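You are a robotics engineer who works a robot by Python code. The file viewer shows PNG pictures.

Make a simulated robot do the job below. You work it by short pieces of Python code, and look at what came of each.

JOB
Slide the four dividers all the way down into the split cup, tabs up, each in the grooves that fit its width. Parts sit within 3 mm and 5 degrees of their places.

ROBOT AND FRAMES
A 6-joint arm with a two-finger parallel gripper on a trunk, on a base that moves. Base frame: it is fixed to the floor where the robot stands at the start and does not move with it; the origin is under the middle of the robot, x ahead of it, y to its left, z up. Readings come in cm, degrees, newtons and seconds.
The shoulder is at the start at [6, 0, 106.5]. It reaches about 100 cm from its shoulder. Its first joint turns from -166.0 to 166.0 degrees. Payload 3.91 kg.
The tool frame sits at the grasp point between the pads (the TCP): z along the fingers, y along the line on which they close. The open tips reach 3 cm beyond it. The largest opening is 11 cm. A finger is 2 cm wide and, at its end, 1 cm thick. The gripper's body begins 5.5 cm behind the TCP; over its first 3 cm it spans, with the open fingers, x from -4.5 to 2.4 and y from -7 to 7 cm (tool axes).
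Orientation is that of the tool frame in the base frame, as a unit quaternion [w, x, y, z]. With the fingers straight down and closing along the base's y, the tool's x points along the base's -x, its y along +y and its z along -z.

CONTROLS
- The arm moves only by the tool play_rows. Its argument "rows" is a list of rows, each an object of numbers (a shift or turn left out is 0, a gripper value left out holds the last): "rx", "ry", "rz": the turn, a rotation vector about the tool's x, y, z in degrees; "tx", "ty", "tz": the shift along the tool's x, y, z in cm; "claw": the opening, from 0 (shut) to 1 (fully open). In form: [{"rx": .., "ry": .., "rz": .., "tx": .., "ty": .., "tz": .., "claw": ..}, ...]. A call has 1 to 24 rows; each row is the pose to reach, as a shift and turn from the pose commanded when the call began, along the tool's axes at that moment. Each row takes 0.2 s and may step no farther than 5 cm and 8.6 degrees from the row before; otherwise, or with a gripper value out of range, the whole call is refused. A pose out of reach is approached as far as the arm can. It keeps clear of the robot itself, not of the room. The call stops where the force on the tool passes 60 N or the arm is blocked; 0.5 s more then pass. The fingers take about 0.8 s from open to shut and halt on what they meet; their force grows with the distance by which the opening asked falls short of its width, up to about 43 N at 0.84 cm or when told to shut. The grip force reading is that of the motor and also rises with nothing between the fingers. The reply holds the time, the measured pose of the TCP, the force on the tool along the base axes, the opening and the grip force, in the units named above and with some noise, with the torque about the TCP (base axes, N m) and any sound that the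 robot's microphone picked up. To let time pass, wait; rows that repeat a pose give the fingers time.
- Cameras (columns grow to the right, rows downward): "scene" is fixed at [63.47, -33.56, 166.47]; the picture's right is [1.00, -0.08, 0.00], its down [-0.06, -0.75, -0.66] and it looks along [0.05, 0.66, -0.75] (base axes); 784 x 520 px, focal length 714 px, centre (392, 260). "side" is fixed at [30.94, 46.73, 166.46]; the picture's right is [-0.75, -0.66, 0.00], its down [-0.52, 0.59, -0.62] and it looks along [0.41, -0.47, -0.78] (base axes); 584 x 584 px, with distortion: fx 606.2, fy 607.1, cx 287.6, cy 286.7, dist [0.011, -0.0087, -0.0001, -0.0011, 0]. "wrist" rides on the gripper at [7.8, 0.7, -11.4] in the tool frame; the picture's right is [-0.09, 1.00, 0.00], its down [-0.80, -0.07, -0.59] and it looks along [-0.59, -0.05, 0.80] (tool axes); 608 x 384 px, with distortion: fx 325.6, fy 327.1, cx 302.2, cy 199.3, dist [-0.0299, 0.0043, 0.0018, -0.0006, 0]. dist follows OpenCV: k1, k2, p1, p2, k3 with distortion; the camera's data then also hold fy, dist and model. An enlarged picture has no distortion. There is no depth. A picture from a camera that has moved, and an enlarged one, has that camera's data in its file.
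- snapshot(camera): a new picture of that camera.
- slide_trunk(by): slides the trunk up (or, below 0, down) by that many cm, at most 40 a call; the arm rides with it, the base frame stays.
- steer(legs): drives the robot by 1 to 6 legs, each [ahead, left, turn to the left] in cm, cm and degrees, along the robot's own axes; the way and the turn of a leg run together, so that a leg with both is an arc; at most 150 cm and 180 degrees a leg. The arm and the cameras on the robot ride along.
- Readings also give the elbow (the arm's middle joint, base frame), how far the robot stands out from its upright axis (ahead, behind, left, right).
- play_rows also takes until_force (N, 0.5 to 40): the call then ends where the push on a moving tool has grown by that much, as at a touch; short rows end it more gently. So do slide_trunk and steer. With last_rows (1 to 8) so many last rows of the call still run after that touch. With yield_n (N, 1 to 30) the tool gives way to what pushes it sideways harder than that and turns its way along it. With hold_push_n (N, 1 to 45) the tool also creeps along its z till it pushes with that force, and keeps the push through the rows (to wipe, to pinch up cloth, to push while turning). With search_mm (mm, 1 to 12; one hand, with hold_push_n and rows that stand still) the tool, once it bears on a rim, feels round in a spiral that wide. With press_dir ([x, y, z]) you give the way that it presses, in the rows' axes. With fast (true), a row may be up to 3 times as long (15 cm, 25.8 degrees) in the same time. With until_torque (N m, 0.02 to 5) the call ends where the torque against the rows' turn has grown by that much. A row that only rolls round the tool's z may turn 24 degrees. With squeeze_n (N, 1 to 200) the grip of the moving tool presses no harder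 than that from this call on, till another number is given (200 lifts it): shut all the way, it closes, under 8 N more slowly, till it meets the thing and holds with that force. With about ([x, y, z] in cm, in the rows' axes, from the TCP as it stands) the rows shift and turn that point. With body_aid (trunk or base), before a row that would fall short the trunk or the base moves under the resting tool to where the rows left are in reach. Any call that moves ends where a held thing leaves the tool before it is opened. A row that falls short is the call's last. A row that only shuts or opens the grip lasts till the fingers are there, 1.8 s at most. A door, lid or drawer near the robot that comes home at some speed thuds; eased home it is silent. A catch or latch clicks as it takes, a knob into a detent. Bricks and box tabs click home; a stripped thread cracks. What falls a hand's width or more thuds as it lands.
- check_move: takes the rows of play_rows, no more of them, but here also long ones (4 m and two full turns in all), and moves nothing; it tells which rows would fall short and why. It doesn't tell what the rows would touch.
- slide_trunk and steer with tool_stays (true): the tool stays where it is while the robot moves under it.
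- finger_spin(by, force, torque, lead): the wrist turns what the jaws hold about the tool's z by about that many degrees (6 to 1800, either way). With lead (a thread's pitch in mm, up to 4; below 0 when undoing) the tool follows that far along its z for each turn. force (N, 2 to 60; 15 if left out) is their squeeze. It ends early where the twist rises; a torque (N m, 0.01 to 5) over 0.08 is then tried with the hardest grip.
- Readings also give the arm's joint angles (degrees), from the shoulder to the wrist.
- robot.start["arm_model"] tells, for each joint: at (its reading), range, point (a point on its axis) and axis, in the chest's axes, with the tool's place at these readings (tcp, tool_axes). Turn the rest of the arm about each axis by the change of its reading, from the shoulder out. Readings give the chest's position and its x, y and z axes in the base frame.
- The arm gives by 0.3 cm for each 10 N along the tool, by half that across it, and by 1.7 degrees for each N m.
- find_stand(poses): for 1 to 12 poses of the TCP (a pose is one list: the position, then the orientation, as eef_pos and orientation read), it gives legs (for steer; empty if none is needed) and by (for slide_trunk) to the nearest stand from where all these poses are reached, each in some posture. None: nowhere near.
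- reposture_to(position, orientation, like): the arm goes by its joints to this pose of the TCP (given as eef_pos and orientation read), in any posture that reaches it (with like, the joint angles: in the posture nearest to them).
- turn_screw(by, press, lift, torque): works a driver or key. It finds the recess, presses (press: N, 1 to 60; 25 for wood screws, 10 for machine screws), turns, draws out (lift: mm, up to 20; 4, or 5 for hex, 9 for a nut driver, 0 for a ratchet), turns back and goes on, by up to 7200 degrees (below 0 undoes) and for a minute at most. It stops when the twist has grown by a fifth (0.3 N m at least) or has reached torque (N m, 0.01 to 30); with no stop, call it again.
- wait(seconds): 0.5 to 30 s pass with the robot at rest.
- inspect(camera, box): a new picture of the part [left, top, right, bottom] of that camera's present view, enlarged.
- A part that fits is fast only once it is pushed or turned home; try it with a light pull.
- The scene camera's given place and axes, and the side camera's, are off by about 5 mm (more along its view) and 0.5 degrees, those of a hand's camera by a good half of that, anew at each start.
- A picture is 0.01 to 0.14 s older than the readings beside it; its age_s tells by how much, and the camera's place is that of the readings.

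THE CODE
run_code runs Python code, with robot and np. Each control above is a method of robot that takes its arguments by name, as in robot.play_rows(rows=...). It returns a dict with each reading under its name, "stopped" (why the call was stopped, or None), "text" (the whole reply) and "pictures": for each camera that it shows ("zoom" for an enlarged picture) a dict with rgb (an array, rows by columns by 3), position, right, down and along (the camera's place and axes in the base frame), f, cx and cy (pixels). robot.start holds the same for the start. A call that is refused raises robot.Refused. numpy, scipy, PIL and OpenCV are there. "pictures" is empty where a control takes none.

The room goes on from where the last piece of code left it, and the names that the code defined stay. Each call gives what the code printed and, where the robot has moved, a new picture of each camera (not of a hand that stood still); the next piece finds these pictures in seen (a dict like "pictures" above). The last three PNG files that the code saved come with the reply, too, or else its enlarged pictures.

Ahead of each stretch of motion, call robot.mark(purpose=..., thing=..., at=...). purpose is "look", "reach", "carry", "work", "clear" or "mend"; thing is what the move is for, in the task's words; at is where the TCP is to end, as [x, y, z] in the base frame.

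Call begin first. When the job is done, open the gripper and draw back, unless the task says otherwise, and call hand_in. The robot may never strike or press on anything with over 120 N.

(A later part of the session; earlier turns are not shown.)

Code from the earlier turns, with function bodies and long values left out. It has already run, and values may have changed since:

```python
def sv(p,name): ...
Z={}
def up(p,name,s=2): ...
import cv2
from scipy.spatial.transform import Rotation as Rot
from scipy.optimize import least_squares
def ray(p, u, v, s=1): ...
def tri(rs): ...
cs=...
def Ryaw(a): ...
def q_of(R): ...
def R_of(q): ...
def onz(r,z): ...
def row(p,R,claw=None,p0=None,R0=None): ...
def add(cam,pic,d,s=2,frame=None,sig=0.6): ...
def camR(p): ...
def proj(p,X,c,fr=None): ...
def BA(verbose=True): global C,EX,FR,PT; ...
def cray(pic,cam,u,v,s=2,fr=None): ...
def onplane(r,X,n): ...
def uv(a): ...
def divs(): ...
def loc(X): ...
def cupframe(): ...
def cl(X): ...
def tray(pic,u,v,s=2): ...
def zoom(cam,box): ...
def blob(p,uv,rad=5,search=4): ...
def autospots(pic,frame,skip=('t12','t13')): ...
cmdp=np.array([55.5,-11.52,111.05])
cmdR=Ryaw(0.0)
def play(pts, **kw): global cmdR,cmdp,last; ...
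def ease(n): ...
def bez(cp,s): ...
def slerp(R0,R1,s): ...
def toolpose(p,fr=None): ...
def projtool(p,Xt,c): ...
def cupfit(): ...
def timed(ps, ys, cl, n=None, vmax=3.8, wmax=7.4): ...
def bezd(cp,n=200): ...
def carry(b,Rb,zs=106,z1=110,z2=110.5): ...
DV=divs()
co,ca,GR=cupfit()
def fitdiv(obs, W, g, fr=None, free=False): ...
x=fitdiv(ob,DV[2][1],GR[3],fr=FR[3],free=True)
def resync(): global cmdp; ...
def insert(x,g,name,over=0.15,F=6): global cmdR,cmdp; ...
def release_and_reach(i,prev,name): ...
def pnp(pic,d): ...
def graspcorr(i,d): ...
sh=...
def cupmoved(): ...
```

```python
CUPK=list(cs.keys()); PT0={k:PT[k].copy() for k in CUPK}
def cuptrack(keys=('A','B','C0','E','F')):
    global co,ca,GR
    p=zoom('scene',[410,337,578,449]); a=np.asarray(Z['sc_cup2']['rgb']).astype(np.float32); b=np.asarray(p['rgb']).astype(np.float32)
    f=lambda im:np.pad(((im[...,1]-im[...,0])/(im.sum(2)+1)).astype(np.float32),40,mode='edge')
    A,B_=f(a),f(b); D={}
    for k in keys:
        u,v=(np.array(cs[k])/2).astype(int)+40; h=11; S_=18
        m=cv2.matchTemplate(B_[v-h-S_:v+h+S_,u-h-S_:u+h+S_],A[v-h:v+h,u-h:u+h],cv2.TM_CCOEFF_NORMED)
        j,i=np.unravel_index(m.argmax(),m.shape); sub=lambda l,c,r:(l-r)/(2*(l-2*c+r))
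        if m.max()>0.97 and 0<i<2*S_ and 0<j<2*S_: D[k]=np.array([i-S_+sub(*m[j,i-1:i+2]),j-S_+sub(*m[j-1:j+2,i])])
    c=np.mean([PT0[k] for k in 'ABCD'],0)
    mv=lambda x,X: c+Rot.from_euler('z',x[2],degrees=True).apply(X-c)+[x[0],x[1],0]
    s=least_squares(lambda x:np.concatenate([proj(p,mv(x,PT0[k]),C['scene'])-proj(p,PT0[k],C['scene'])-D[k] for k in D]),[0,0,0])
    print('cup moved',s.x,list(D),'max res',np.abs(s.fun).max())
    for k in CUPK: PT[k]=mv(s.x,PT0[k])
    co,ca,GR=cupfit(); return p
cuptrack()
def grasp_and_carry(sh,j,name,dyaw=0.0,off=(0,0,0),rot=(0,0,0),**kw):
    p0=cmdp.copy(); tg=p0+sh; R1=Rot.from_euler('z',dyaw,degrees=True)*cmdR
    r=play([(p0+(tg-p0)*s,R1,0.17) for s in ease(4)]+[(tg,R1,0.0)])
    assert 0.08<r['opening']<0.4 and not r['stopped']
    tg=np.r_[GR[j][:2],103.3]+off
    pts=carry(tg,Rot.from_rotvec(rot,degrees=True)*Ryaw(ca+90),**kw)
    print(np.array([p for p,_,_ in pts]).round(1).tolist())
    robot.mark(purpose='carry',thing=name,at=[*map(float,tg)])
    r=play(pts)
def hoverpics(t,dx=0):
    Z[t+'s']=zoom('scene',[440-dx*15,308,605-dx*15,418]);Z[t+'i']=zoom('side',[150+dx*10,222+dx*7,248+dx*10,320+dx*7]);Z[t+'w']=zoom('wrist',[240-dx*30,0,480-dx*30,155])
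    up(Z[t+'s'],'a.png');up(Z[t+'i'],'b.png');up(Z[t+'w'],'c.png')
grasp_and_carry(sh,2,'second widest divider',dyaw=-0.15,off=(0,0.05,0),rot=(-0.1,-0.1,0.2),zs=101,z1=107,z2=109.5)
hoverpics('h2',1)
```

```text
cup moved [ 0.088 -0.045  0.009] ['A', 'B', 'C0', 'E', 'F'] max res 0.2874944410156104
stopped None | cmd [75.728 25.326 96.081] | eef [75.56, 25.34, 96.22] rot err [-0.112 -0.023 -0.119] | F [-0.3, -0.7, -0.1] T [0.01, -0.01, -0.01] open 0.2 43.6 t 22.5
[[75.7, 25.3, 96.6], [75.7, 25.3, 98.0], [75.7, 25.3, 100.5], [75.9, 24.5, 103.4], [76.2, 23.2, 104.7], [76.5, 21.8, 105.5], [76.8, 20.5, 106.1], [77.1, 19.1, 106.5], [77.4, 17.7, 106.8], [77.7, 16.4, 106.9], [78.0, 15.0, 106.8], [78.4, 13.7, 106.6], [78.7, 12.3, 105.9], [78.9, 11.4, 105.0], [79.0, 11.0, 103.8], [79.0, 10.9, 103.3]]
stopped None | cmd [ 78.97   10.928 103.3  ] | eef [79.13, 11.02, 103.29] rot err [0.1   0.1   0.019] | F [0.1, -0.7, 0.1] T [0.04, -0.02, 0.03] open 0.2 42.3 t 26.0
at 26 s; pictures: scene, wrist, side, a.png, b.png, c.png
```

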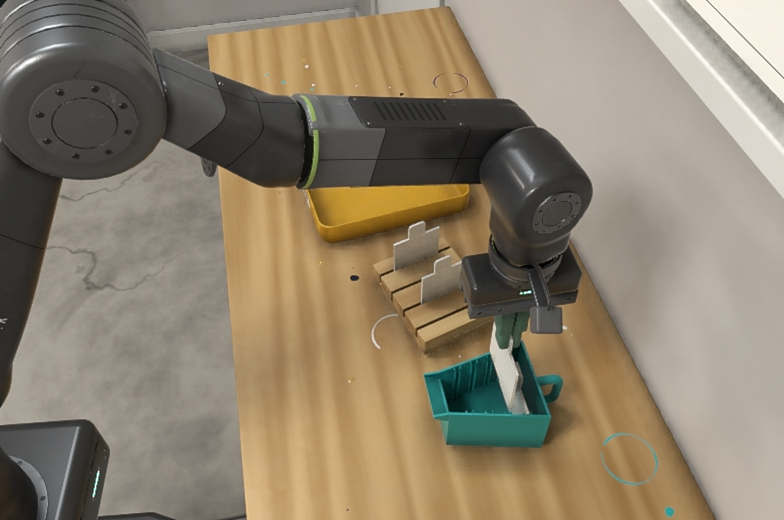

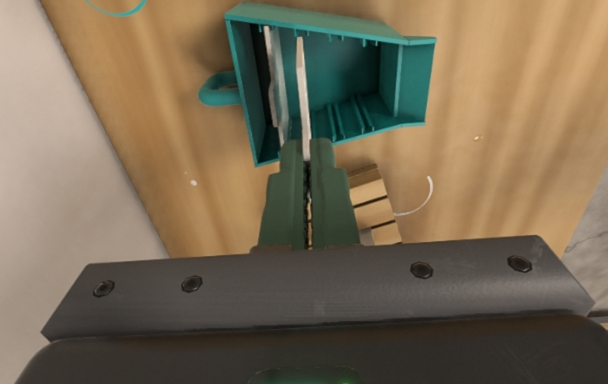

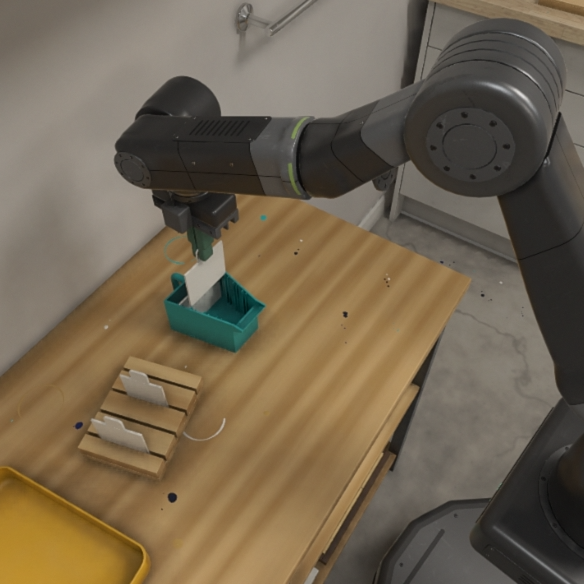

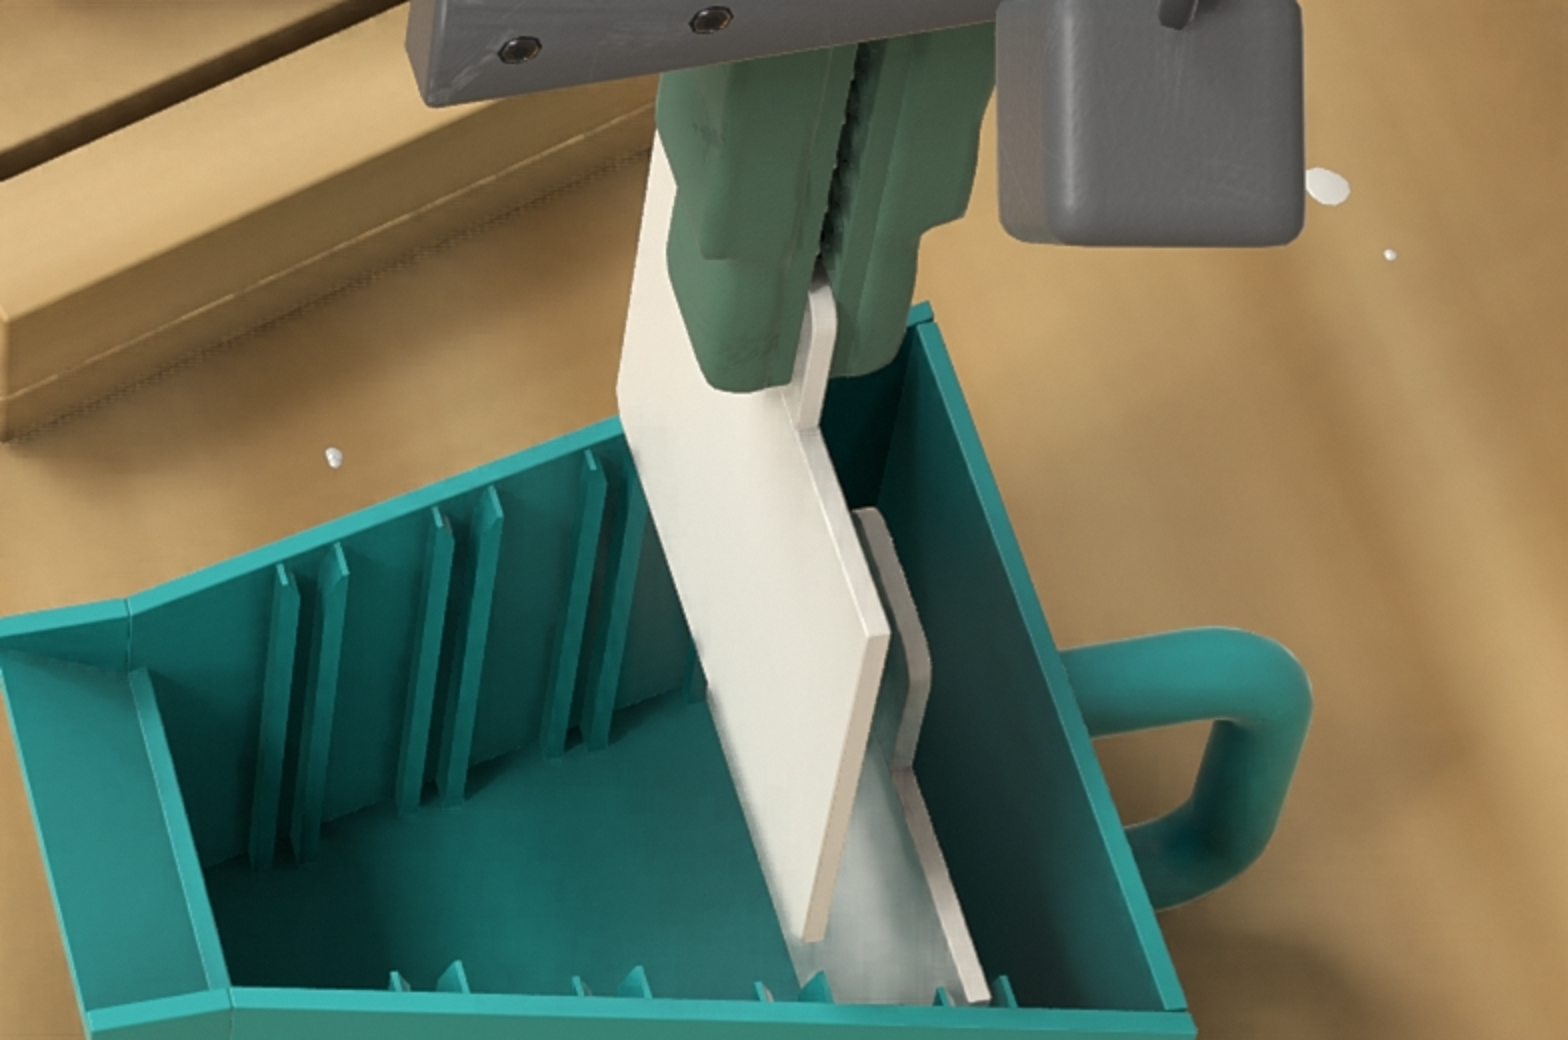

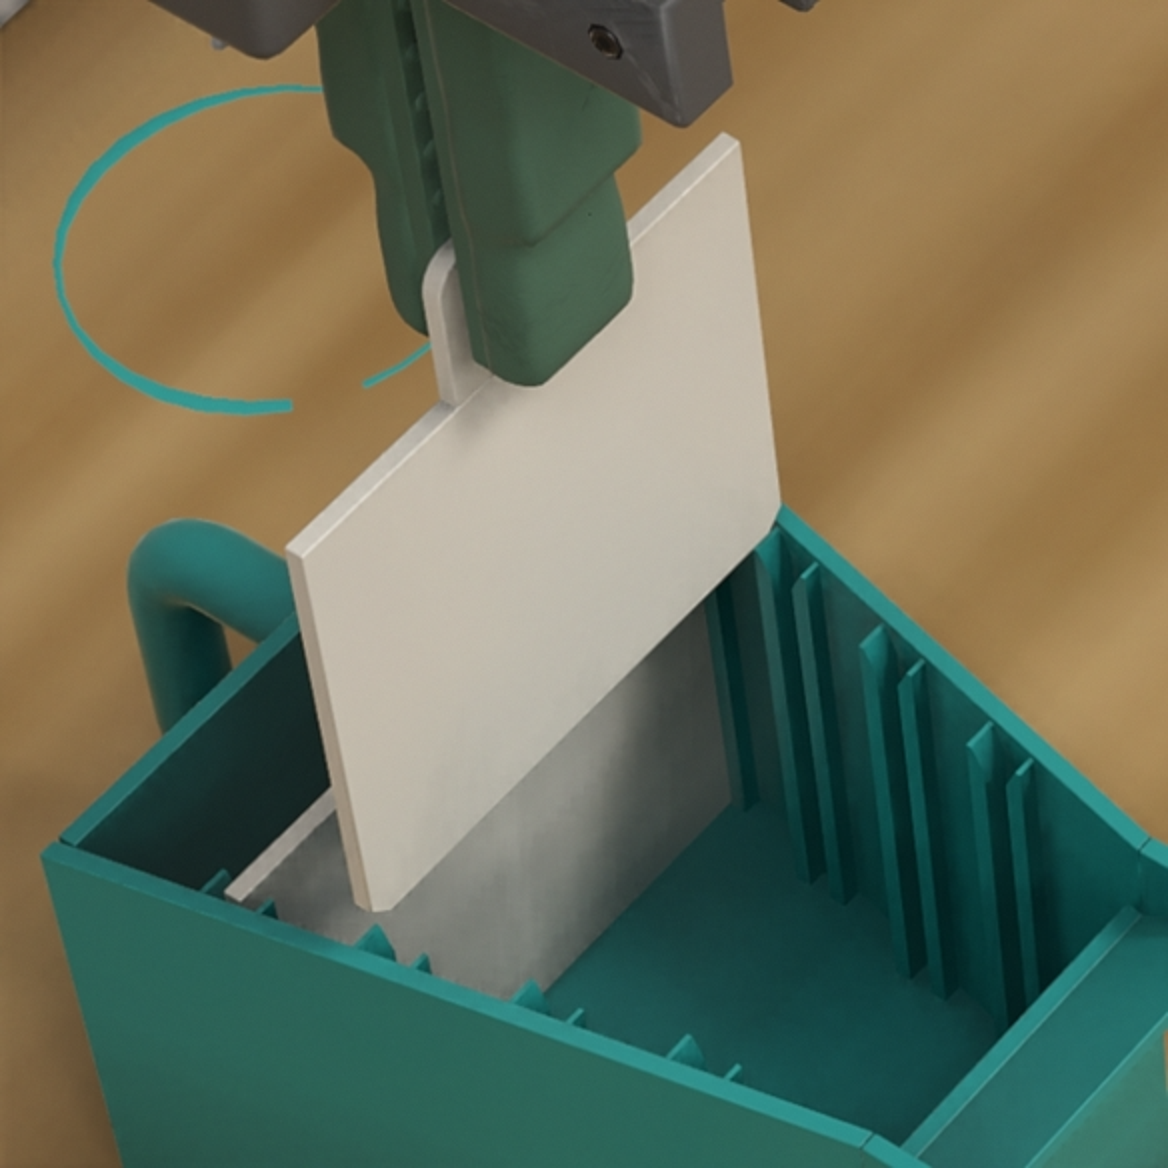

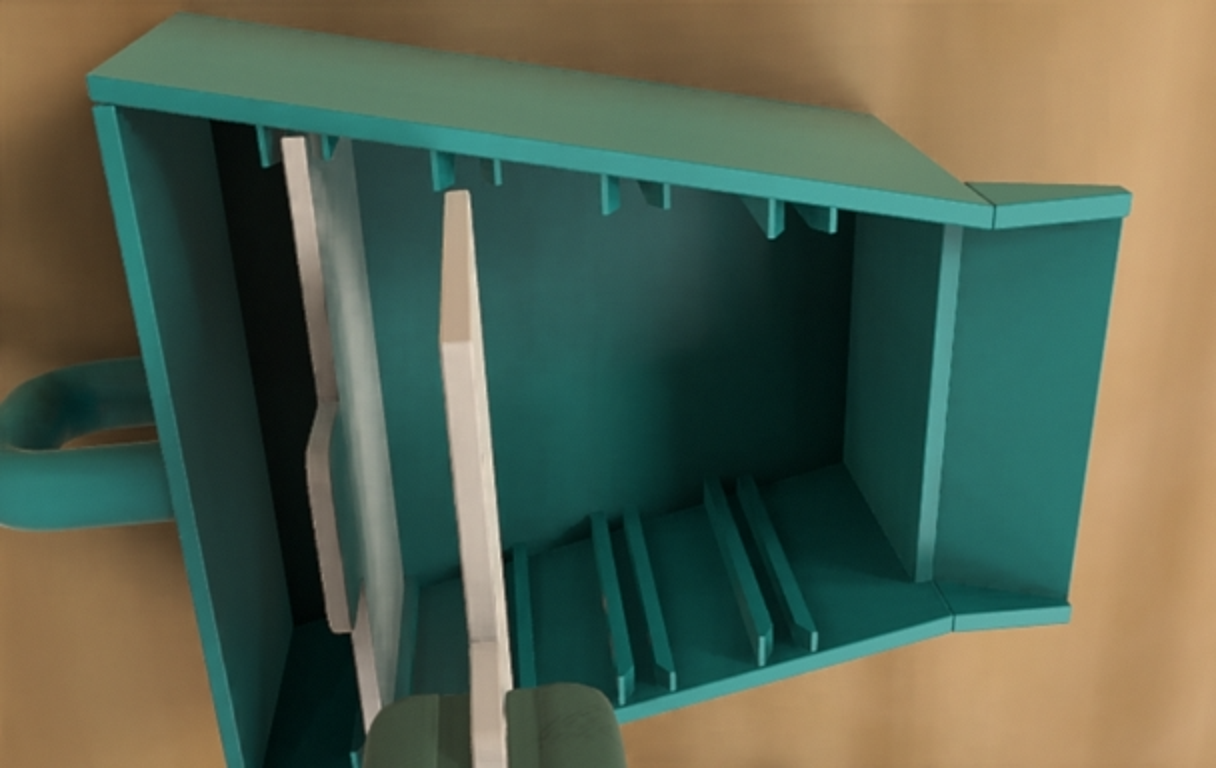

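```python
cuptrack(('B','C0','E','F','A'))
fr=pnp('h2w',{'B':(87,75),'D':(954,631),'F':(1131,192),'E':(1070,622),'m8':(264,166),'m6':(435,190),'m5':(498,184),'m4':(604,214),'m3':(667,208),'m2':(771,237),'m1':(833,232),'p1':(814,632),'p2':(761,638),'p3':(673,674),'p4':(621,678)})
ob=[('h2s','scene',k,q) for k,q in [((-1,-1,0),(867,637)),((1,-1,0),(890,634)),((-1,-1,1),(803,942)),((1,-1,1),(824,939)),((-1,1,1),(616,389)),((-1,1,2),(620,417))]]
ob+=[('h2i','side',k,q) for k,q in [((-1,-1,0),(738,141)),((1,-1,0),(723,132)),((-1,1,0),(301,557)),((1,1,0),(285,548)),((-1,-1,1),(781,504)),((-1,1,1),(373,912)),((1,1,1),(357,904)),((-1,1,2),(390,910))]]
x=fitdiv(ob,DV[0][1],GR[2])
ob+=[('h2w','wrist',k,q) for k,q in [((-1,-1,0),(470,341)),((1,-1,0),(441,343)),((-1,-1,1),(469,190)),((1,-1,1),(446,192))]]
x=fitdiv(ob,DV[0][1],GR[2],fr=fr)
```

```text
cup moved [ 0.089 -0.046  0.003] ['B', 'C0', 'E', 'F'] max res 0.3740911646070799
fr [-0.046  0.105  0.092 -0.118 -0.016 -0.006] rms 0.3319142540796713
bottom centre (axis,width,up) [0.082 0.157 0.839] rot [ 0.238 -0.338  0.455] [] rms 0.5293746669705375 max 1.1440724980976995
bottom centre (axis,width,up) [0.079 0.153 0.842] rot [ 0.174 -0.309  0.408] [] rms 0.522272881712943 max 1.2932689319728468
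at 26 s; pictures: 080_zoom.png
```

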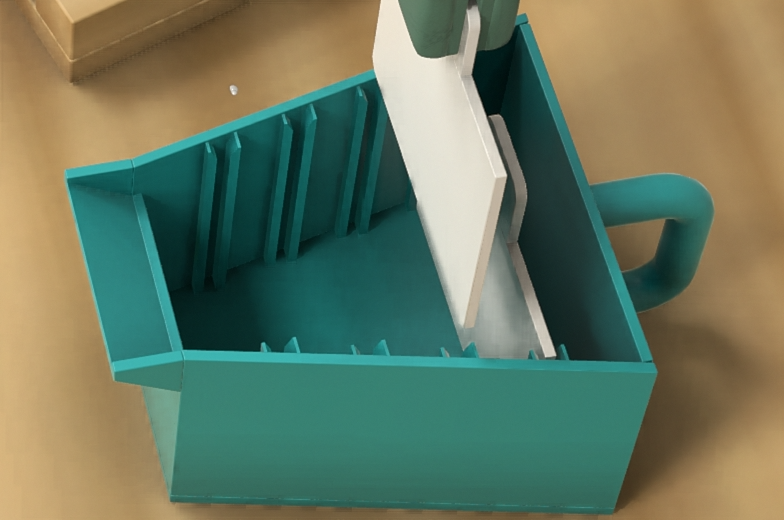

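```python
xx=x.copy(); xx[[0,1]]*=0.85; xx[3:]*=0.7
r=insert(xx,GR[2],'second widest divider')
Z['i2w']=zoom('wrist',[180,20,480,210]);Z['i2i']=zoom('side',[155,235,275,355])
up(Z['i2w'],'a.png');up(Z['i2i'],'b.png')
```

```text
shift [-0.016 -0.109  0.   ] depth 8.209929928194384 21
stopped None | cmd [78.955 10.819 94.94 ] | eef [78.87, 10.73, 95.26] rot err [ 0.072  0.05  -0.181] | F [-0.1, 0.3, 4.0] T [0.02, 0.02, 0.01] open 0.2 42.5 t 30.4
time_s: 30.4
eef_pos: [78.87, 10.73, 95.26]
orientation: [0.002, 0.74, -0.673, 0.0]
force: [-0.1, 0.3, 4.0]
wrist_torque: [0.02, 0.02, 0.01]
opening: 0.2
gripper_force: 42.5
joint angles: [-16.2, 52.9, 0.0, 63.4, -0.2, 63.8, -79.3]
elbow: [48.24, 8.76, 136.51]
joints allow a turn about the tool's z of: [250.0, -90.0]
trunk travel left (down, up): [-48.0, 6.0]
robot x, y, heading: [12.27, 0.01, -0.2]
stands out: [72.7, 28.0, 28.0, 28.0]
chest position: [12.25, 0.15, 106.54]
chest axes: [[1.0, -0.001, -0.0014], [0.001, 1.0, -0.0005], [0.0014, 0.0005, 1.0]]
tool [78.935 10.691 95.243] cmd [78.955 10.819 94.94 ]
at 30 s; pictures: scene, wrist, side, a.png, b.png
```

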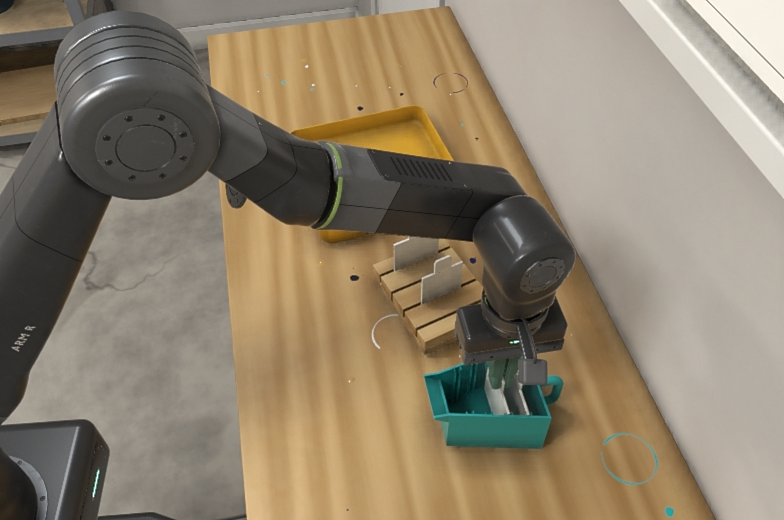

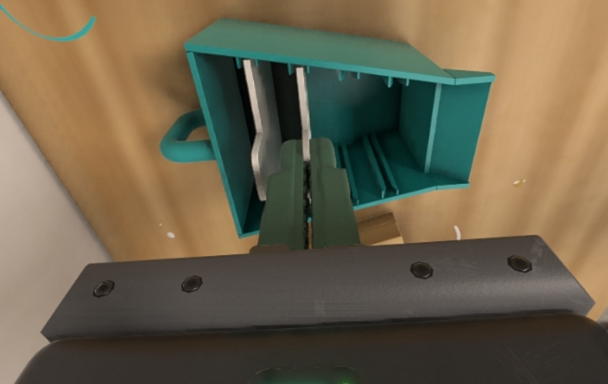

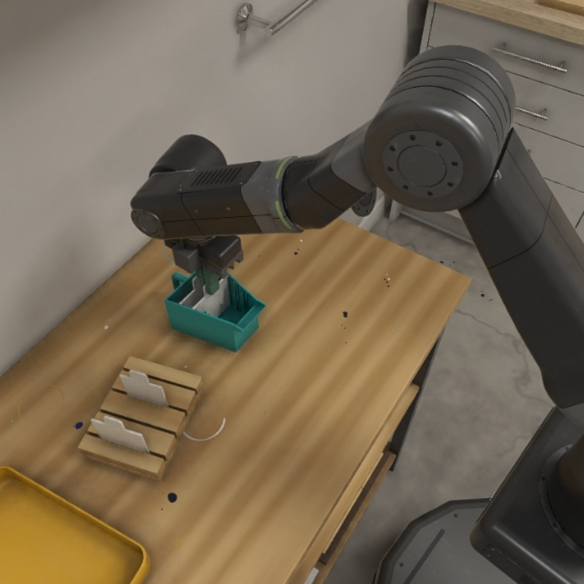

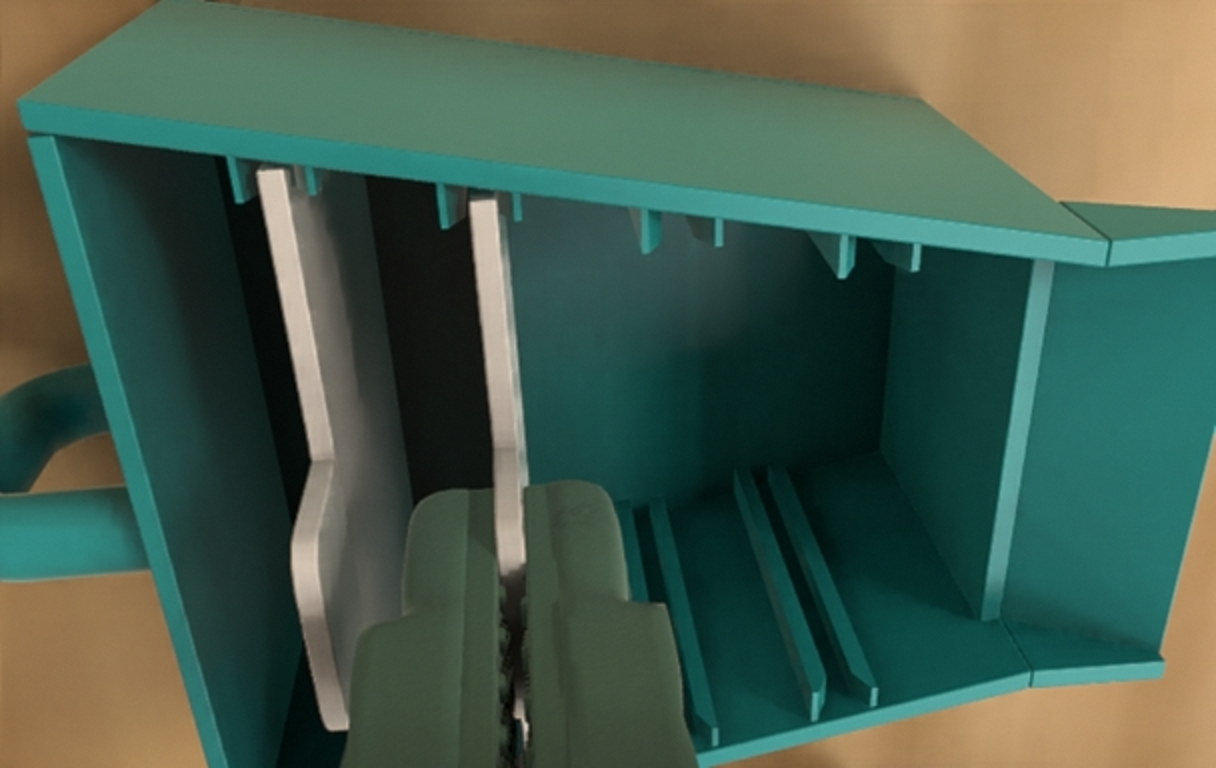

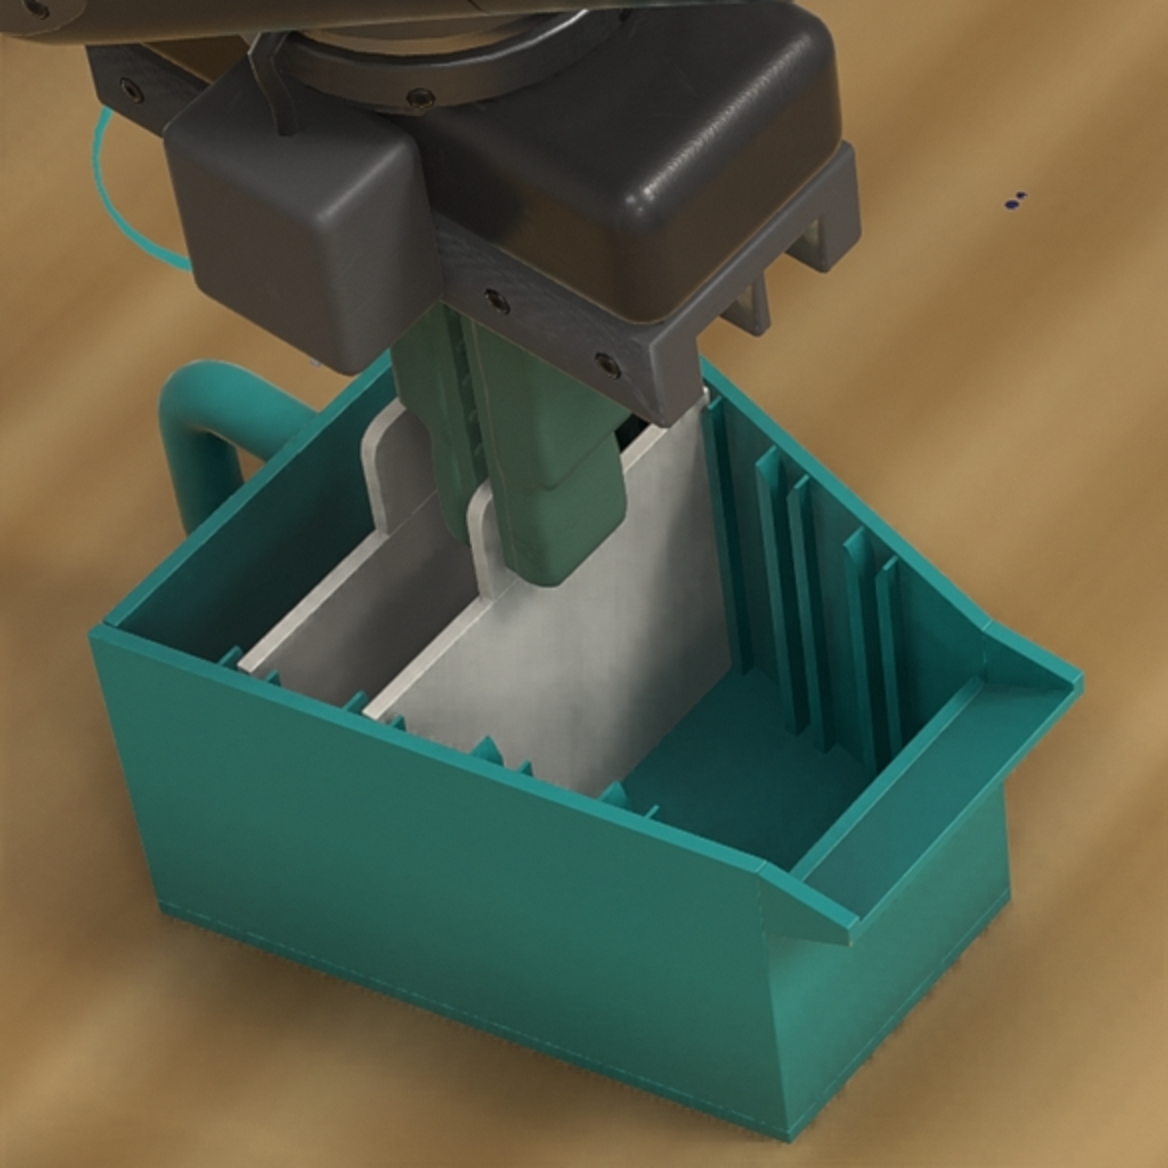

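```python
release_and_reach(3,'second widest divider','second narrowest divider')
up(cuptrack(),'b.png')
```

```text
stopped None | cmd [78.955 10.819 94.94 ] | eef [78.86, 10.72, 95.29] rot err [-0.012  0.127 -0.181] | F [0.5, 0.5, 0.4] T [0.02, -0.03, 0.0] open 1.39 0.0 t 31.6
[[79.0, 10.8, 95.5], [79.0, 10.8, 97.0], [78.7, 11.6, 98.9], [78.0, 13.9, 99.7], [77.3, 16.2, 100.1], [76.6, 18.6, 100.4], [75.9, 20.9, 100.6], [75.2, 23.2, 100.8], [74.4, 25.5, 100.8], [73.7, 27.9, 100.8], [73.0, 30.2, 100.7], [72.3, 32.5, 100.4], [71.8, 34.1, 100.0], [71.5, 35.0, 99.5], [71.5, 35.2, 99.0]]
stopped None | cmd [71.466 35.228 99.   ] | eef [71.36, 35.16, 99.02] rot err [-0.136  0.089 -0.021] | F [0.6, -0.4, -0.4] T [0.03, 0.0, -0.01] open 1.87 0.0 t 35.1
[71.325 35.123 99.078]
0m [-183.444  291.924]
0p [ 26.344 759.983]
1m [ 86.449 337.597]
1p [205.57  701.268]
3m [579.382 254.803]
3p [617.344 694.601]
t17 [-146.062  310.65 ]
cup moved [ 0.089 -0.148 -0.045] ['A', 'B', 'C0', 'E', 'F'] max res 0.18571949084287098
at 35 s; pictures: scene, wrist, side, a.png, b.png
```

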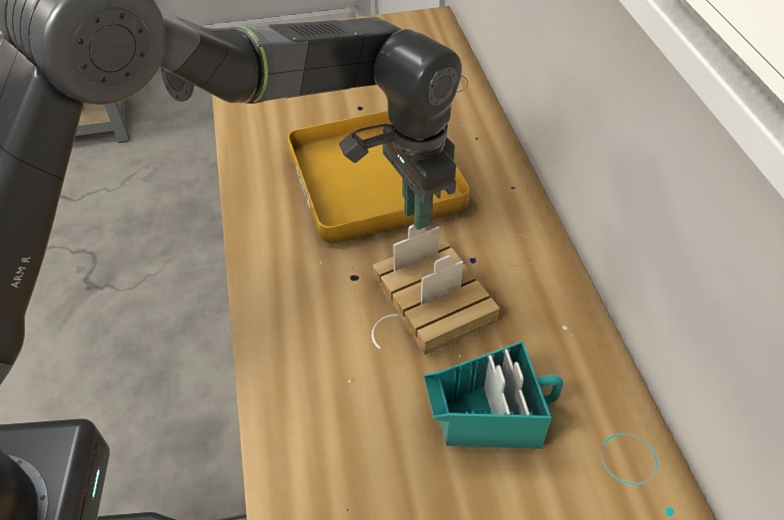

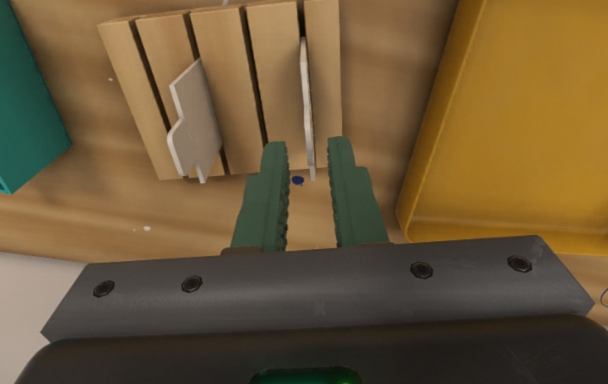

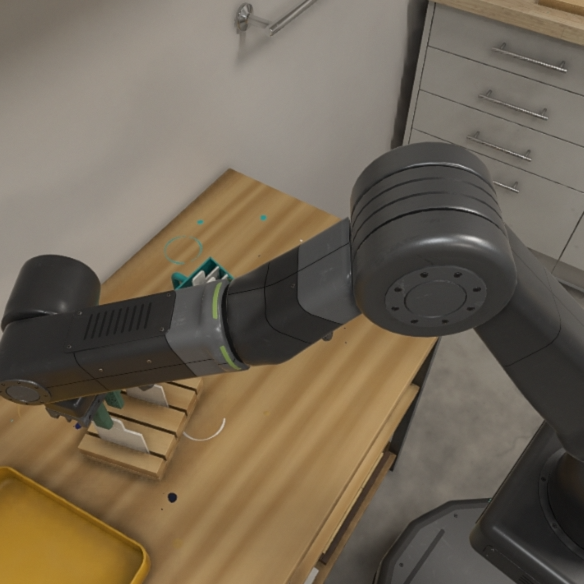

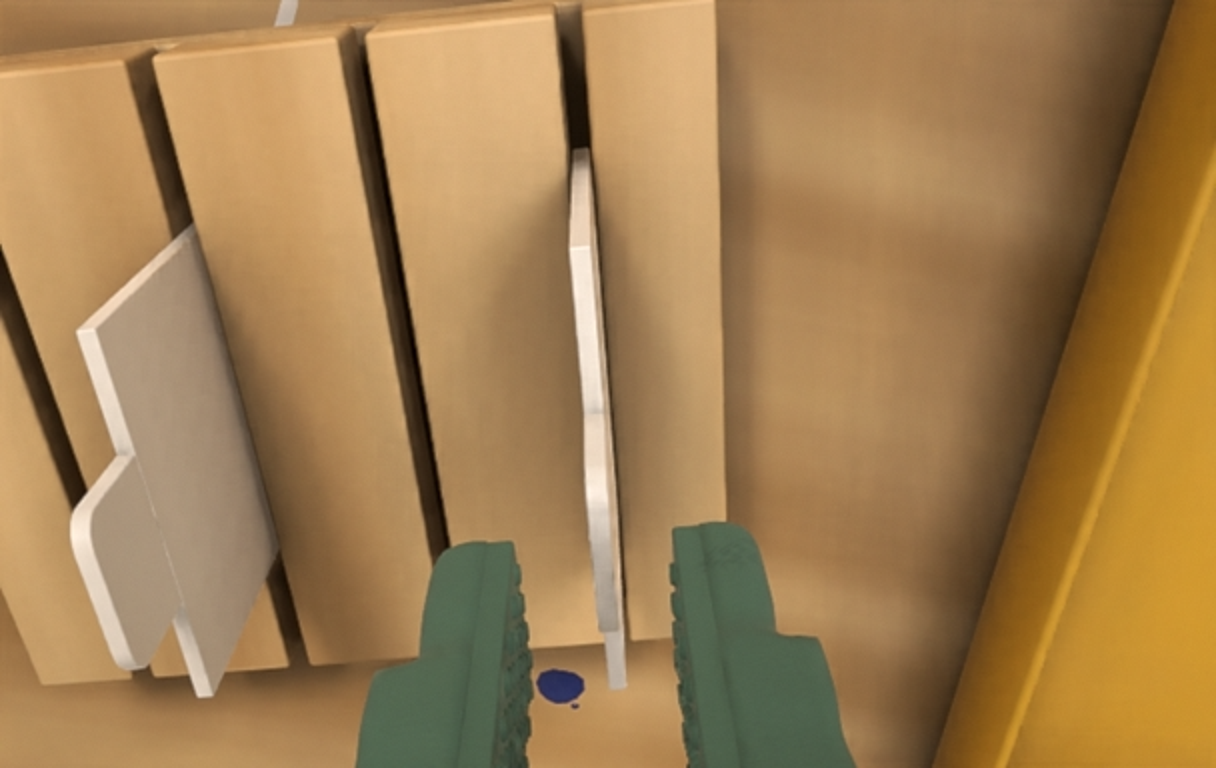

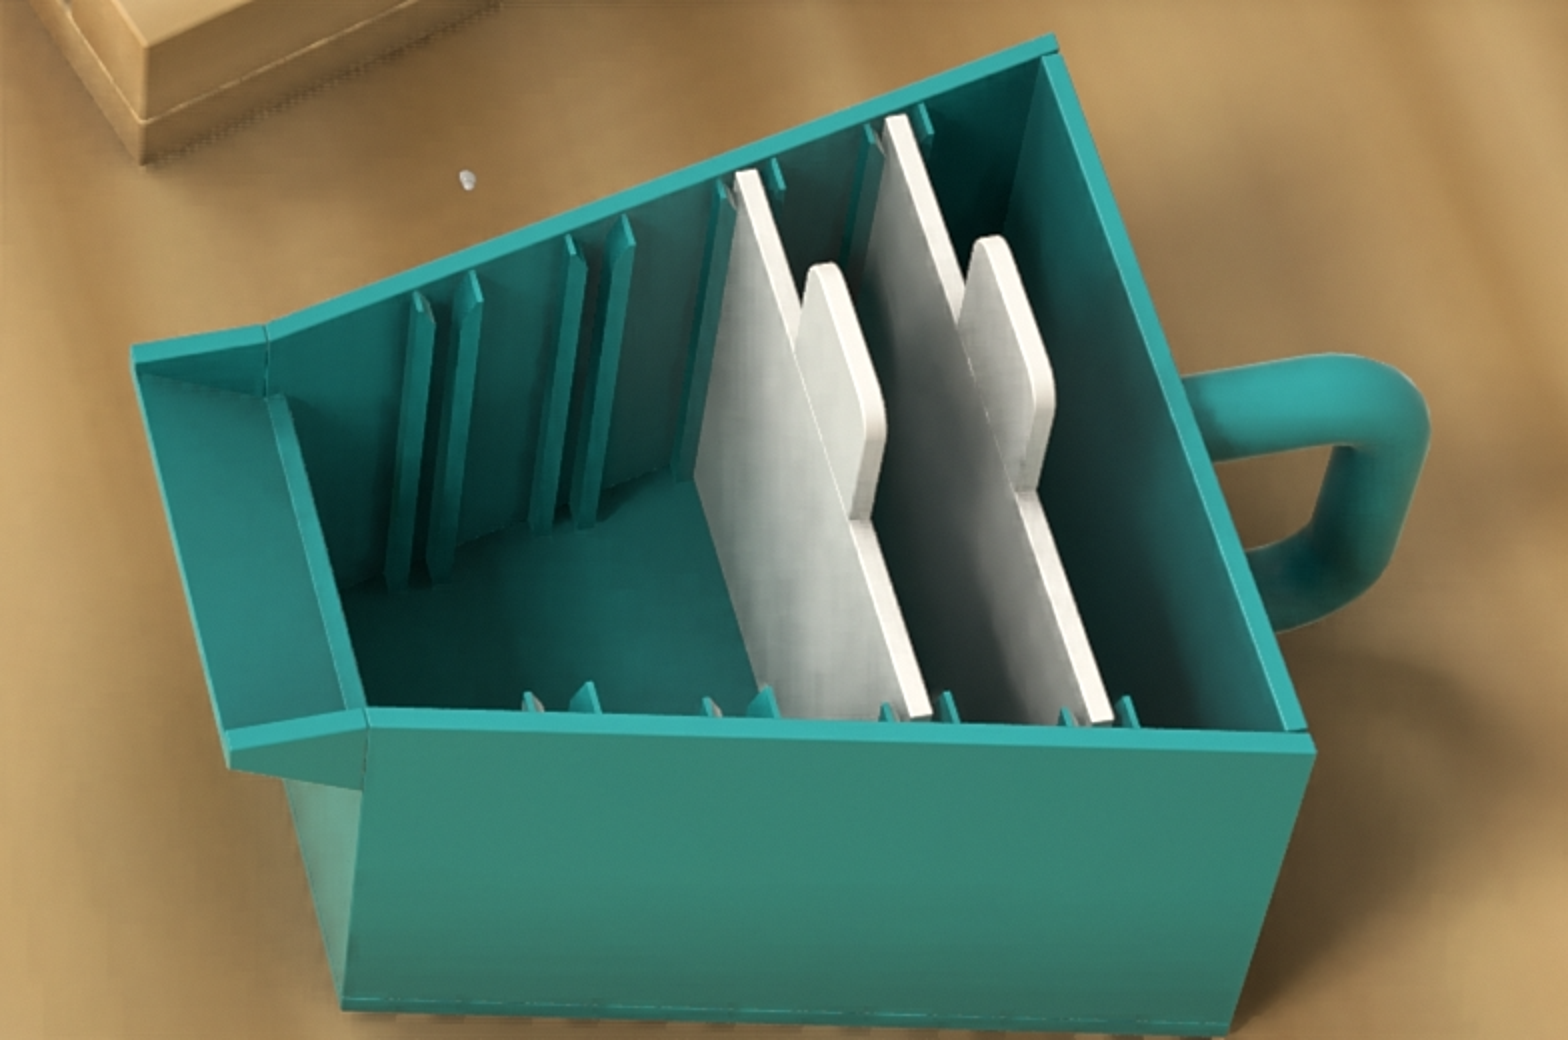

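```python
sh=graspcorr(3,{'3m':(580,246.5),'3p':(618,688),'1m':(87,330.5),'1p':(205.5,696.5),'t16':(575,706)})
assert np.abs(sh[:2]).max()<0.25 and -3.2<sh[2]<-2.7
grasp_and_carry(sh,1,'second narrowest divider',dyaw=-0.1,zs=104,z1=110,z2=110)
hoverpics('h3',2)
```

```text
fr [ 0.092  0.003  0.046  0.065  0.005 -0.031] rms 0.19806747125508486
m [3.543 0.088 6.611]
p [-3.781  0.082  6.591]
rot off [-0.283  0.065  0.052]
shift [ 0.068  0.093 -3.101]
stopped None | cmd [71.535 35.32  95.899] | eef [71.44, 35.33, 96.04] rot err [0.178 0.271 0.079] | F [0.5, -0.7, 0.5] T [-0.01, 0.0, 0.01] open 0.16 42.9 t 36.9
[[71.5, 35.3, 96.4], [71.5, 35.3, 97.9], [71.5, 35.3, 100.5], [71.5, 35.3, 104.1], [71.9, 33.5, 106.5], [72.4, 31.2, 107.4], [72.9, 28.9, 108.0], [73.4, 26.6, 108.3], [73.9, 24.3, 108.4], [74.4, 22.0, 108.4], [74.9, 19.6, 108.2], [75.3, 17.3, 107.9], [75.8, 15.0, 107.3], [76.3, 12.7, 106.3], [76.6, 11.2, 105.1], [76.8, 10.6, 103.8], [76.8, 10.6, 103.3]]
stopped None | cmd [ 76.784  10.564 103.3  ] | eef [76.66, 10.65, 103.33] rot err [-0.162 -0.008  0.111] | F [0.1, 0.0, -0.1] T [0.01, 0.0, 0.03] open 0.16 43.2 t 40.7
at 41 s; pictures: scene, wrist, side, a.png, b.png, c.png
```

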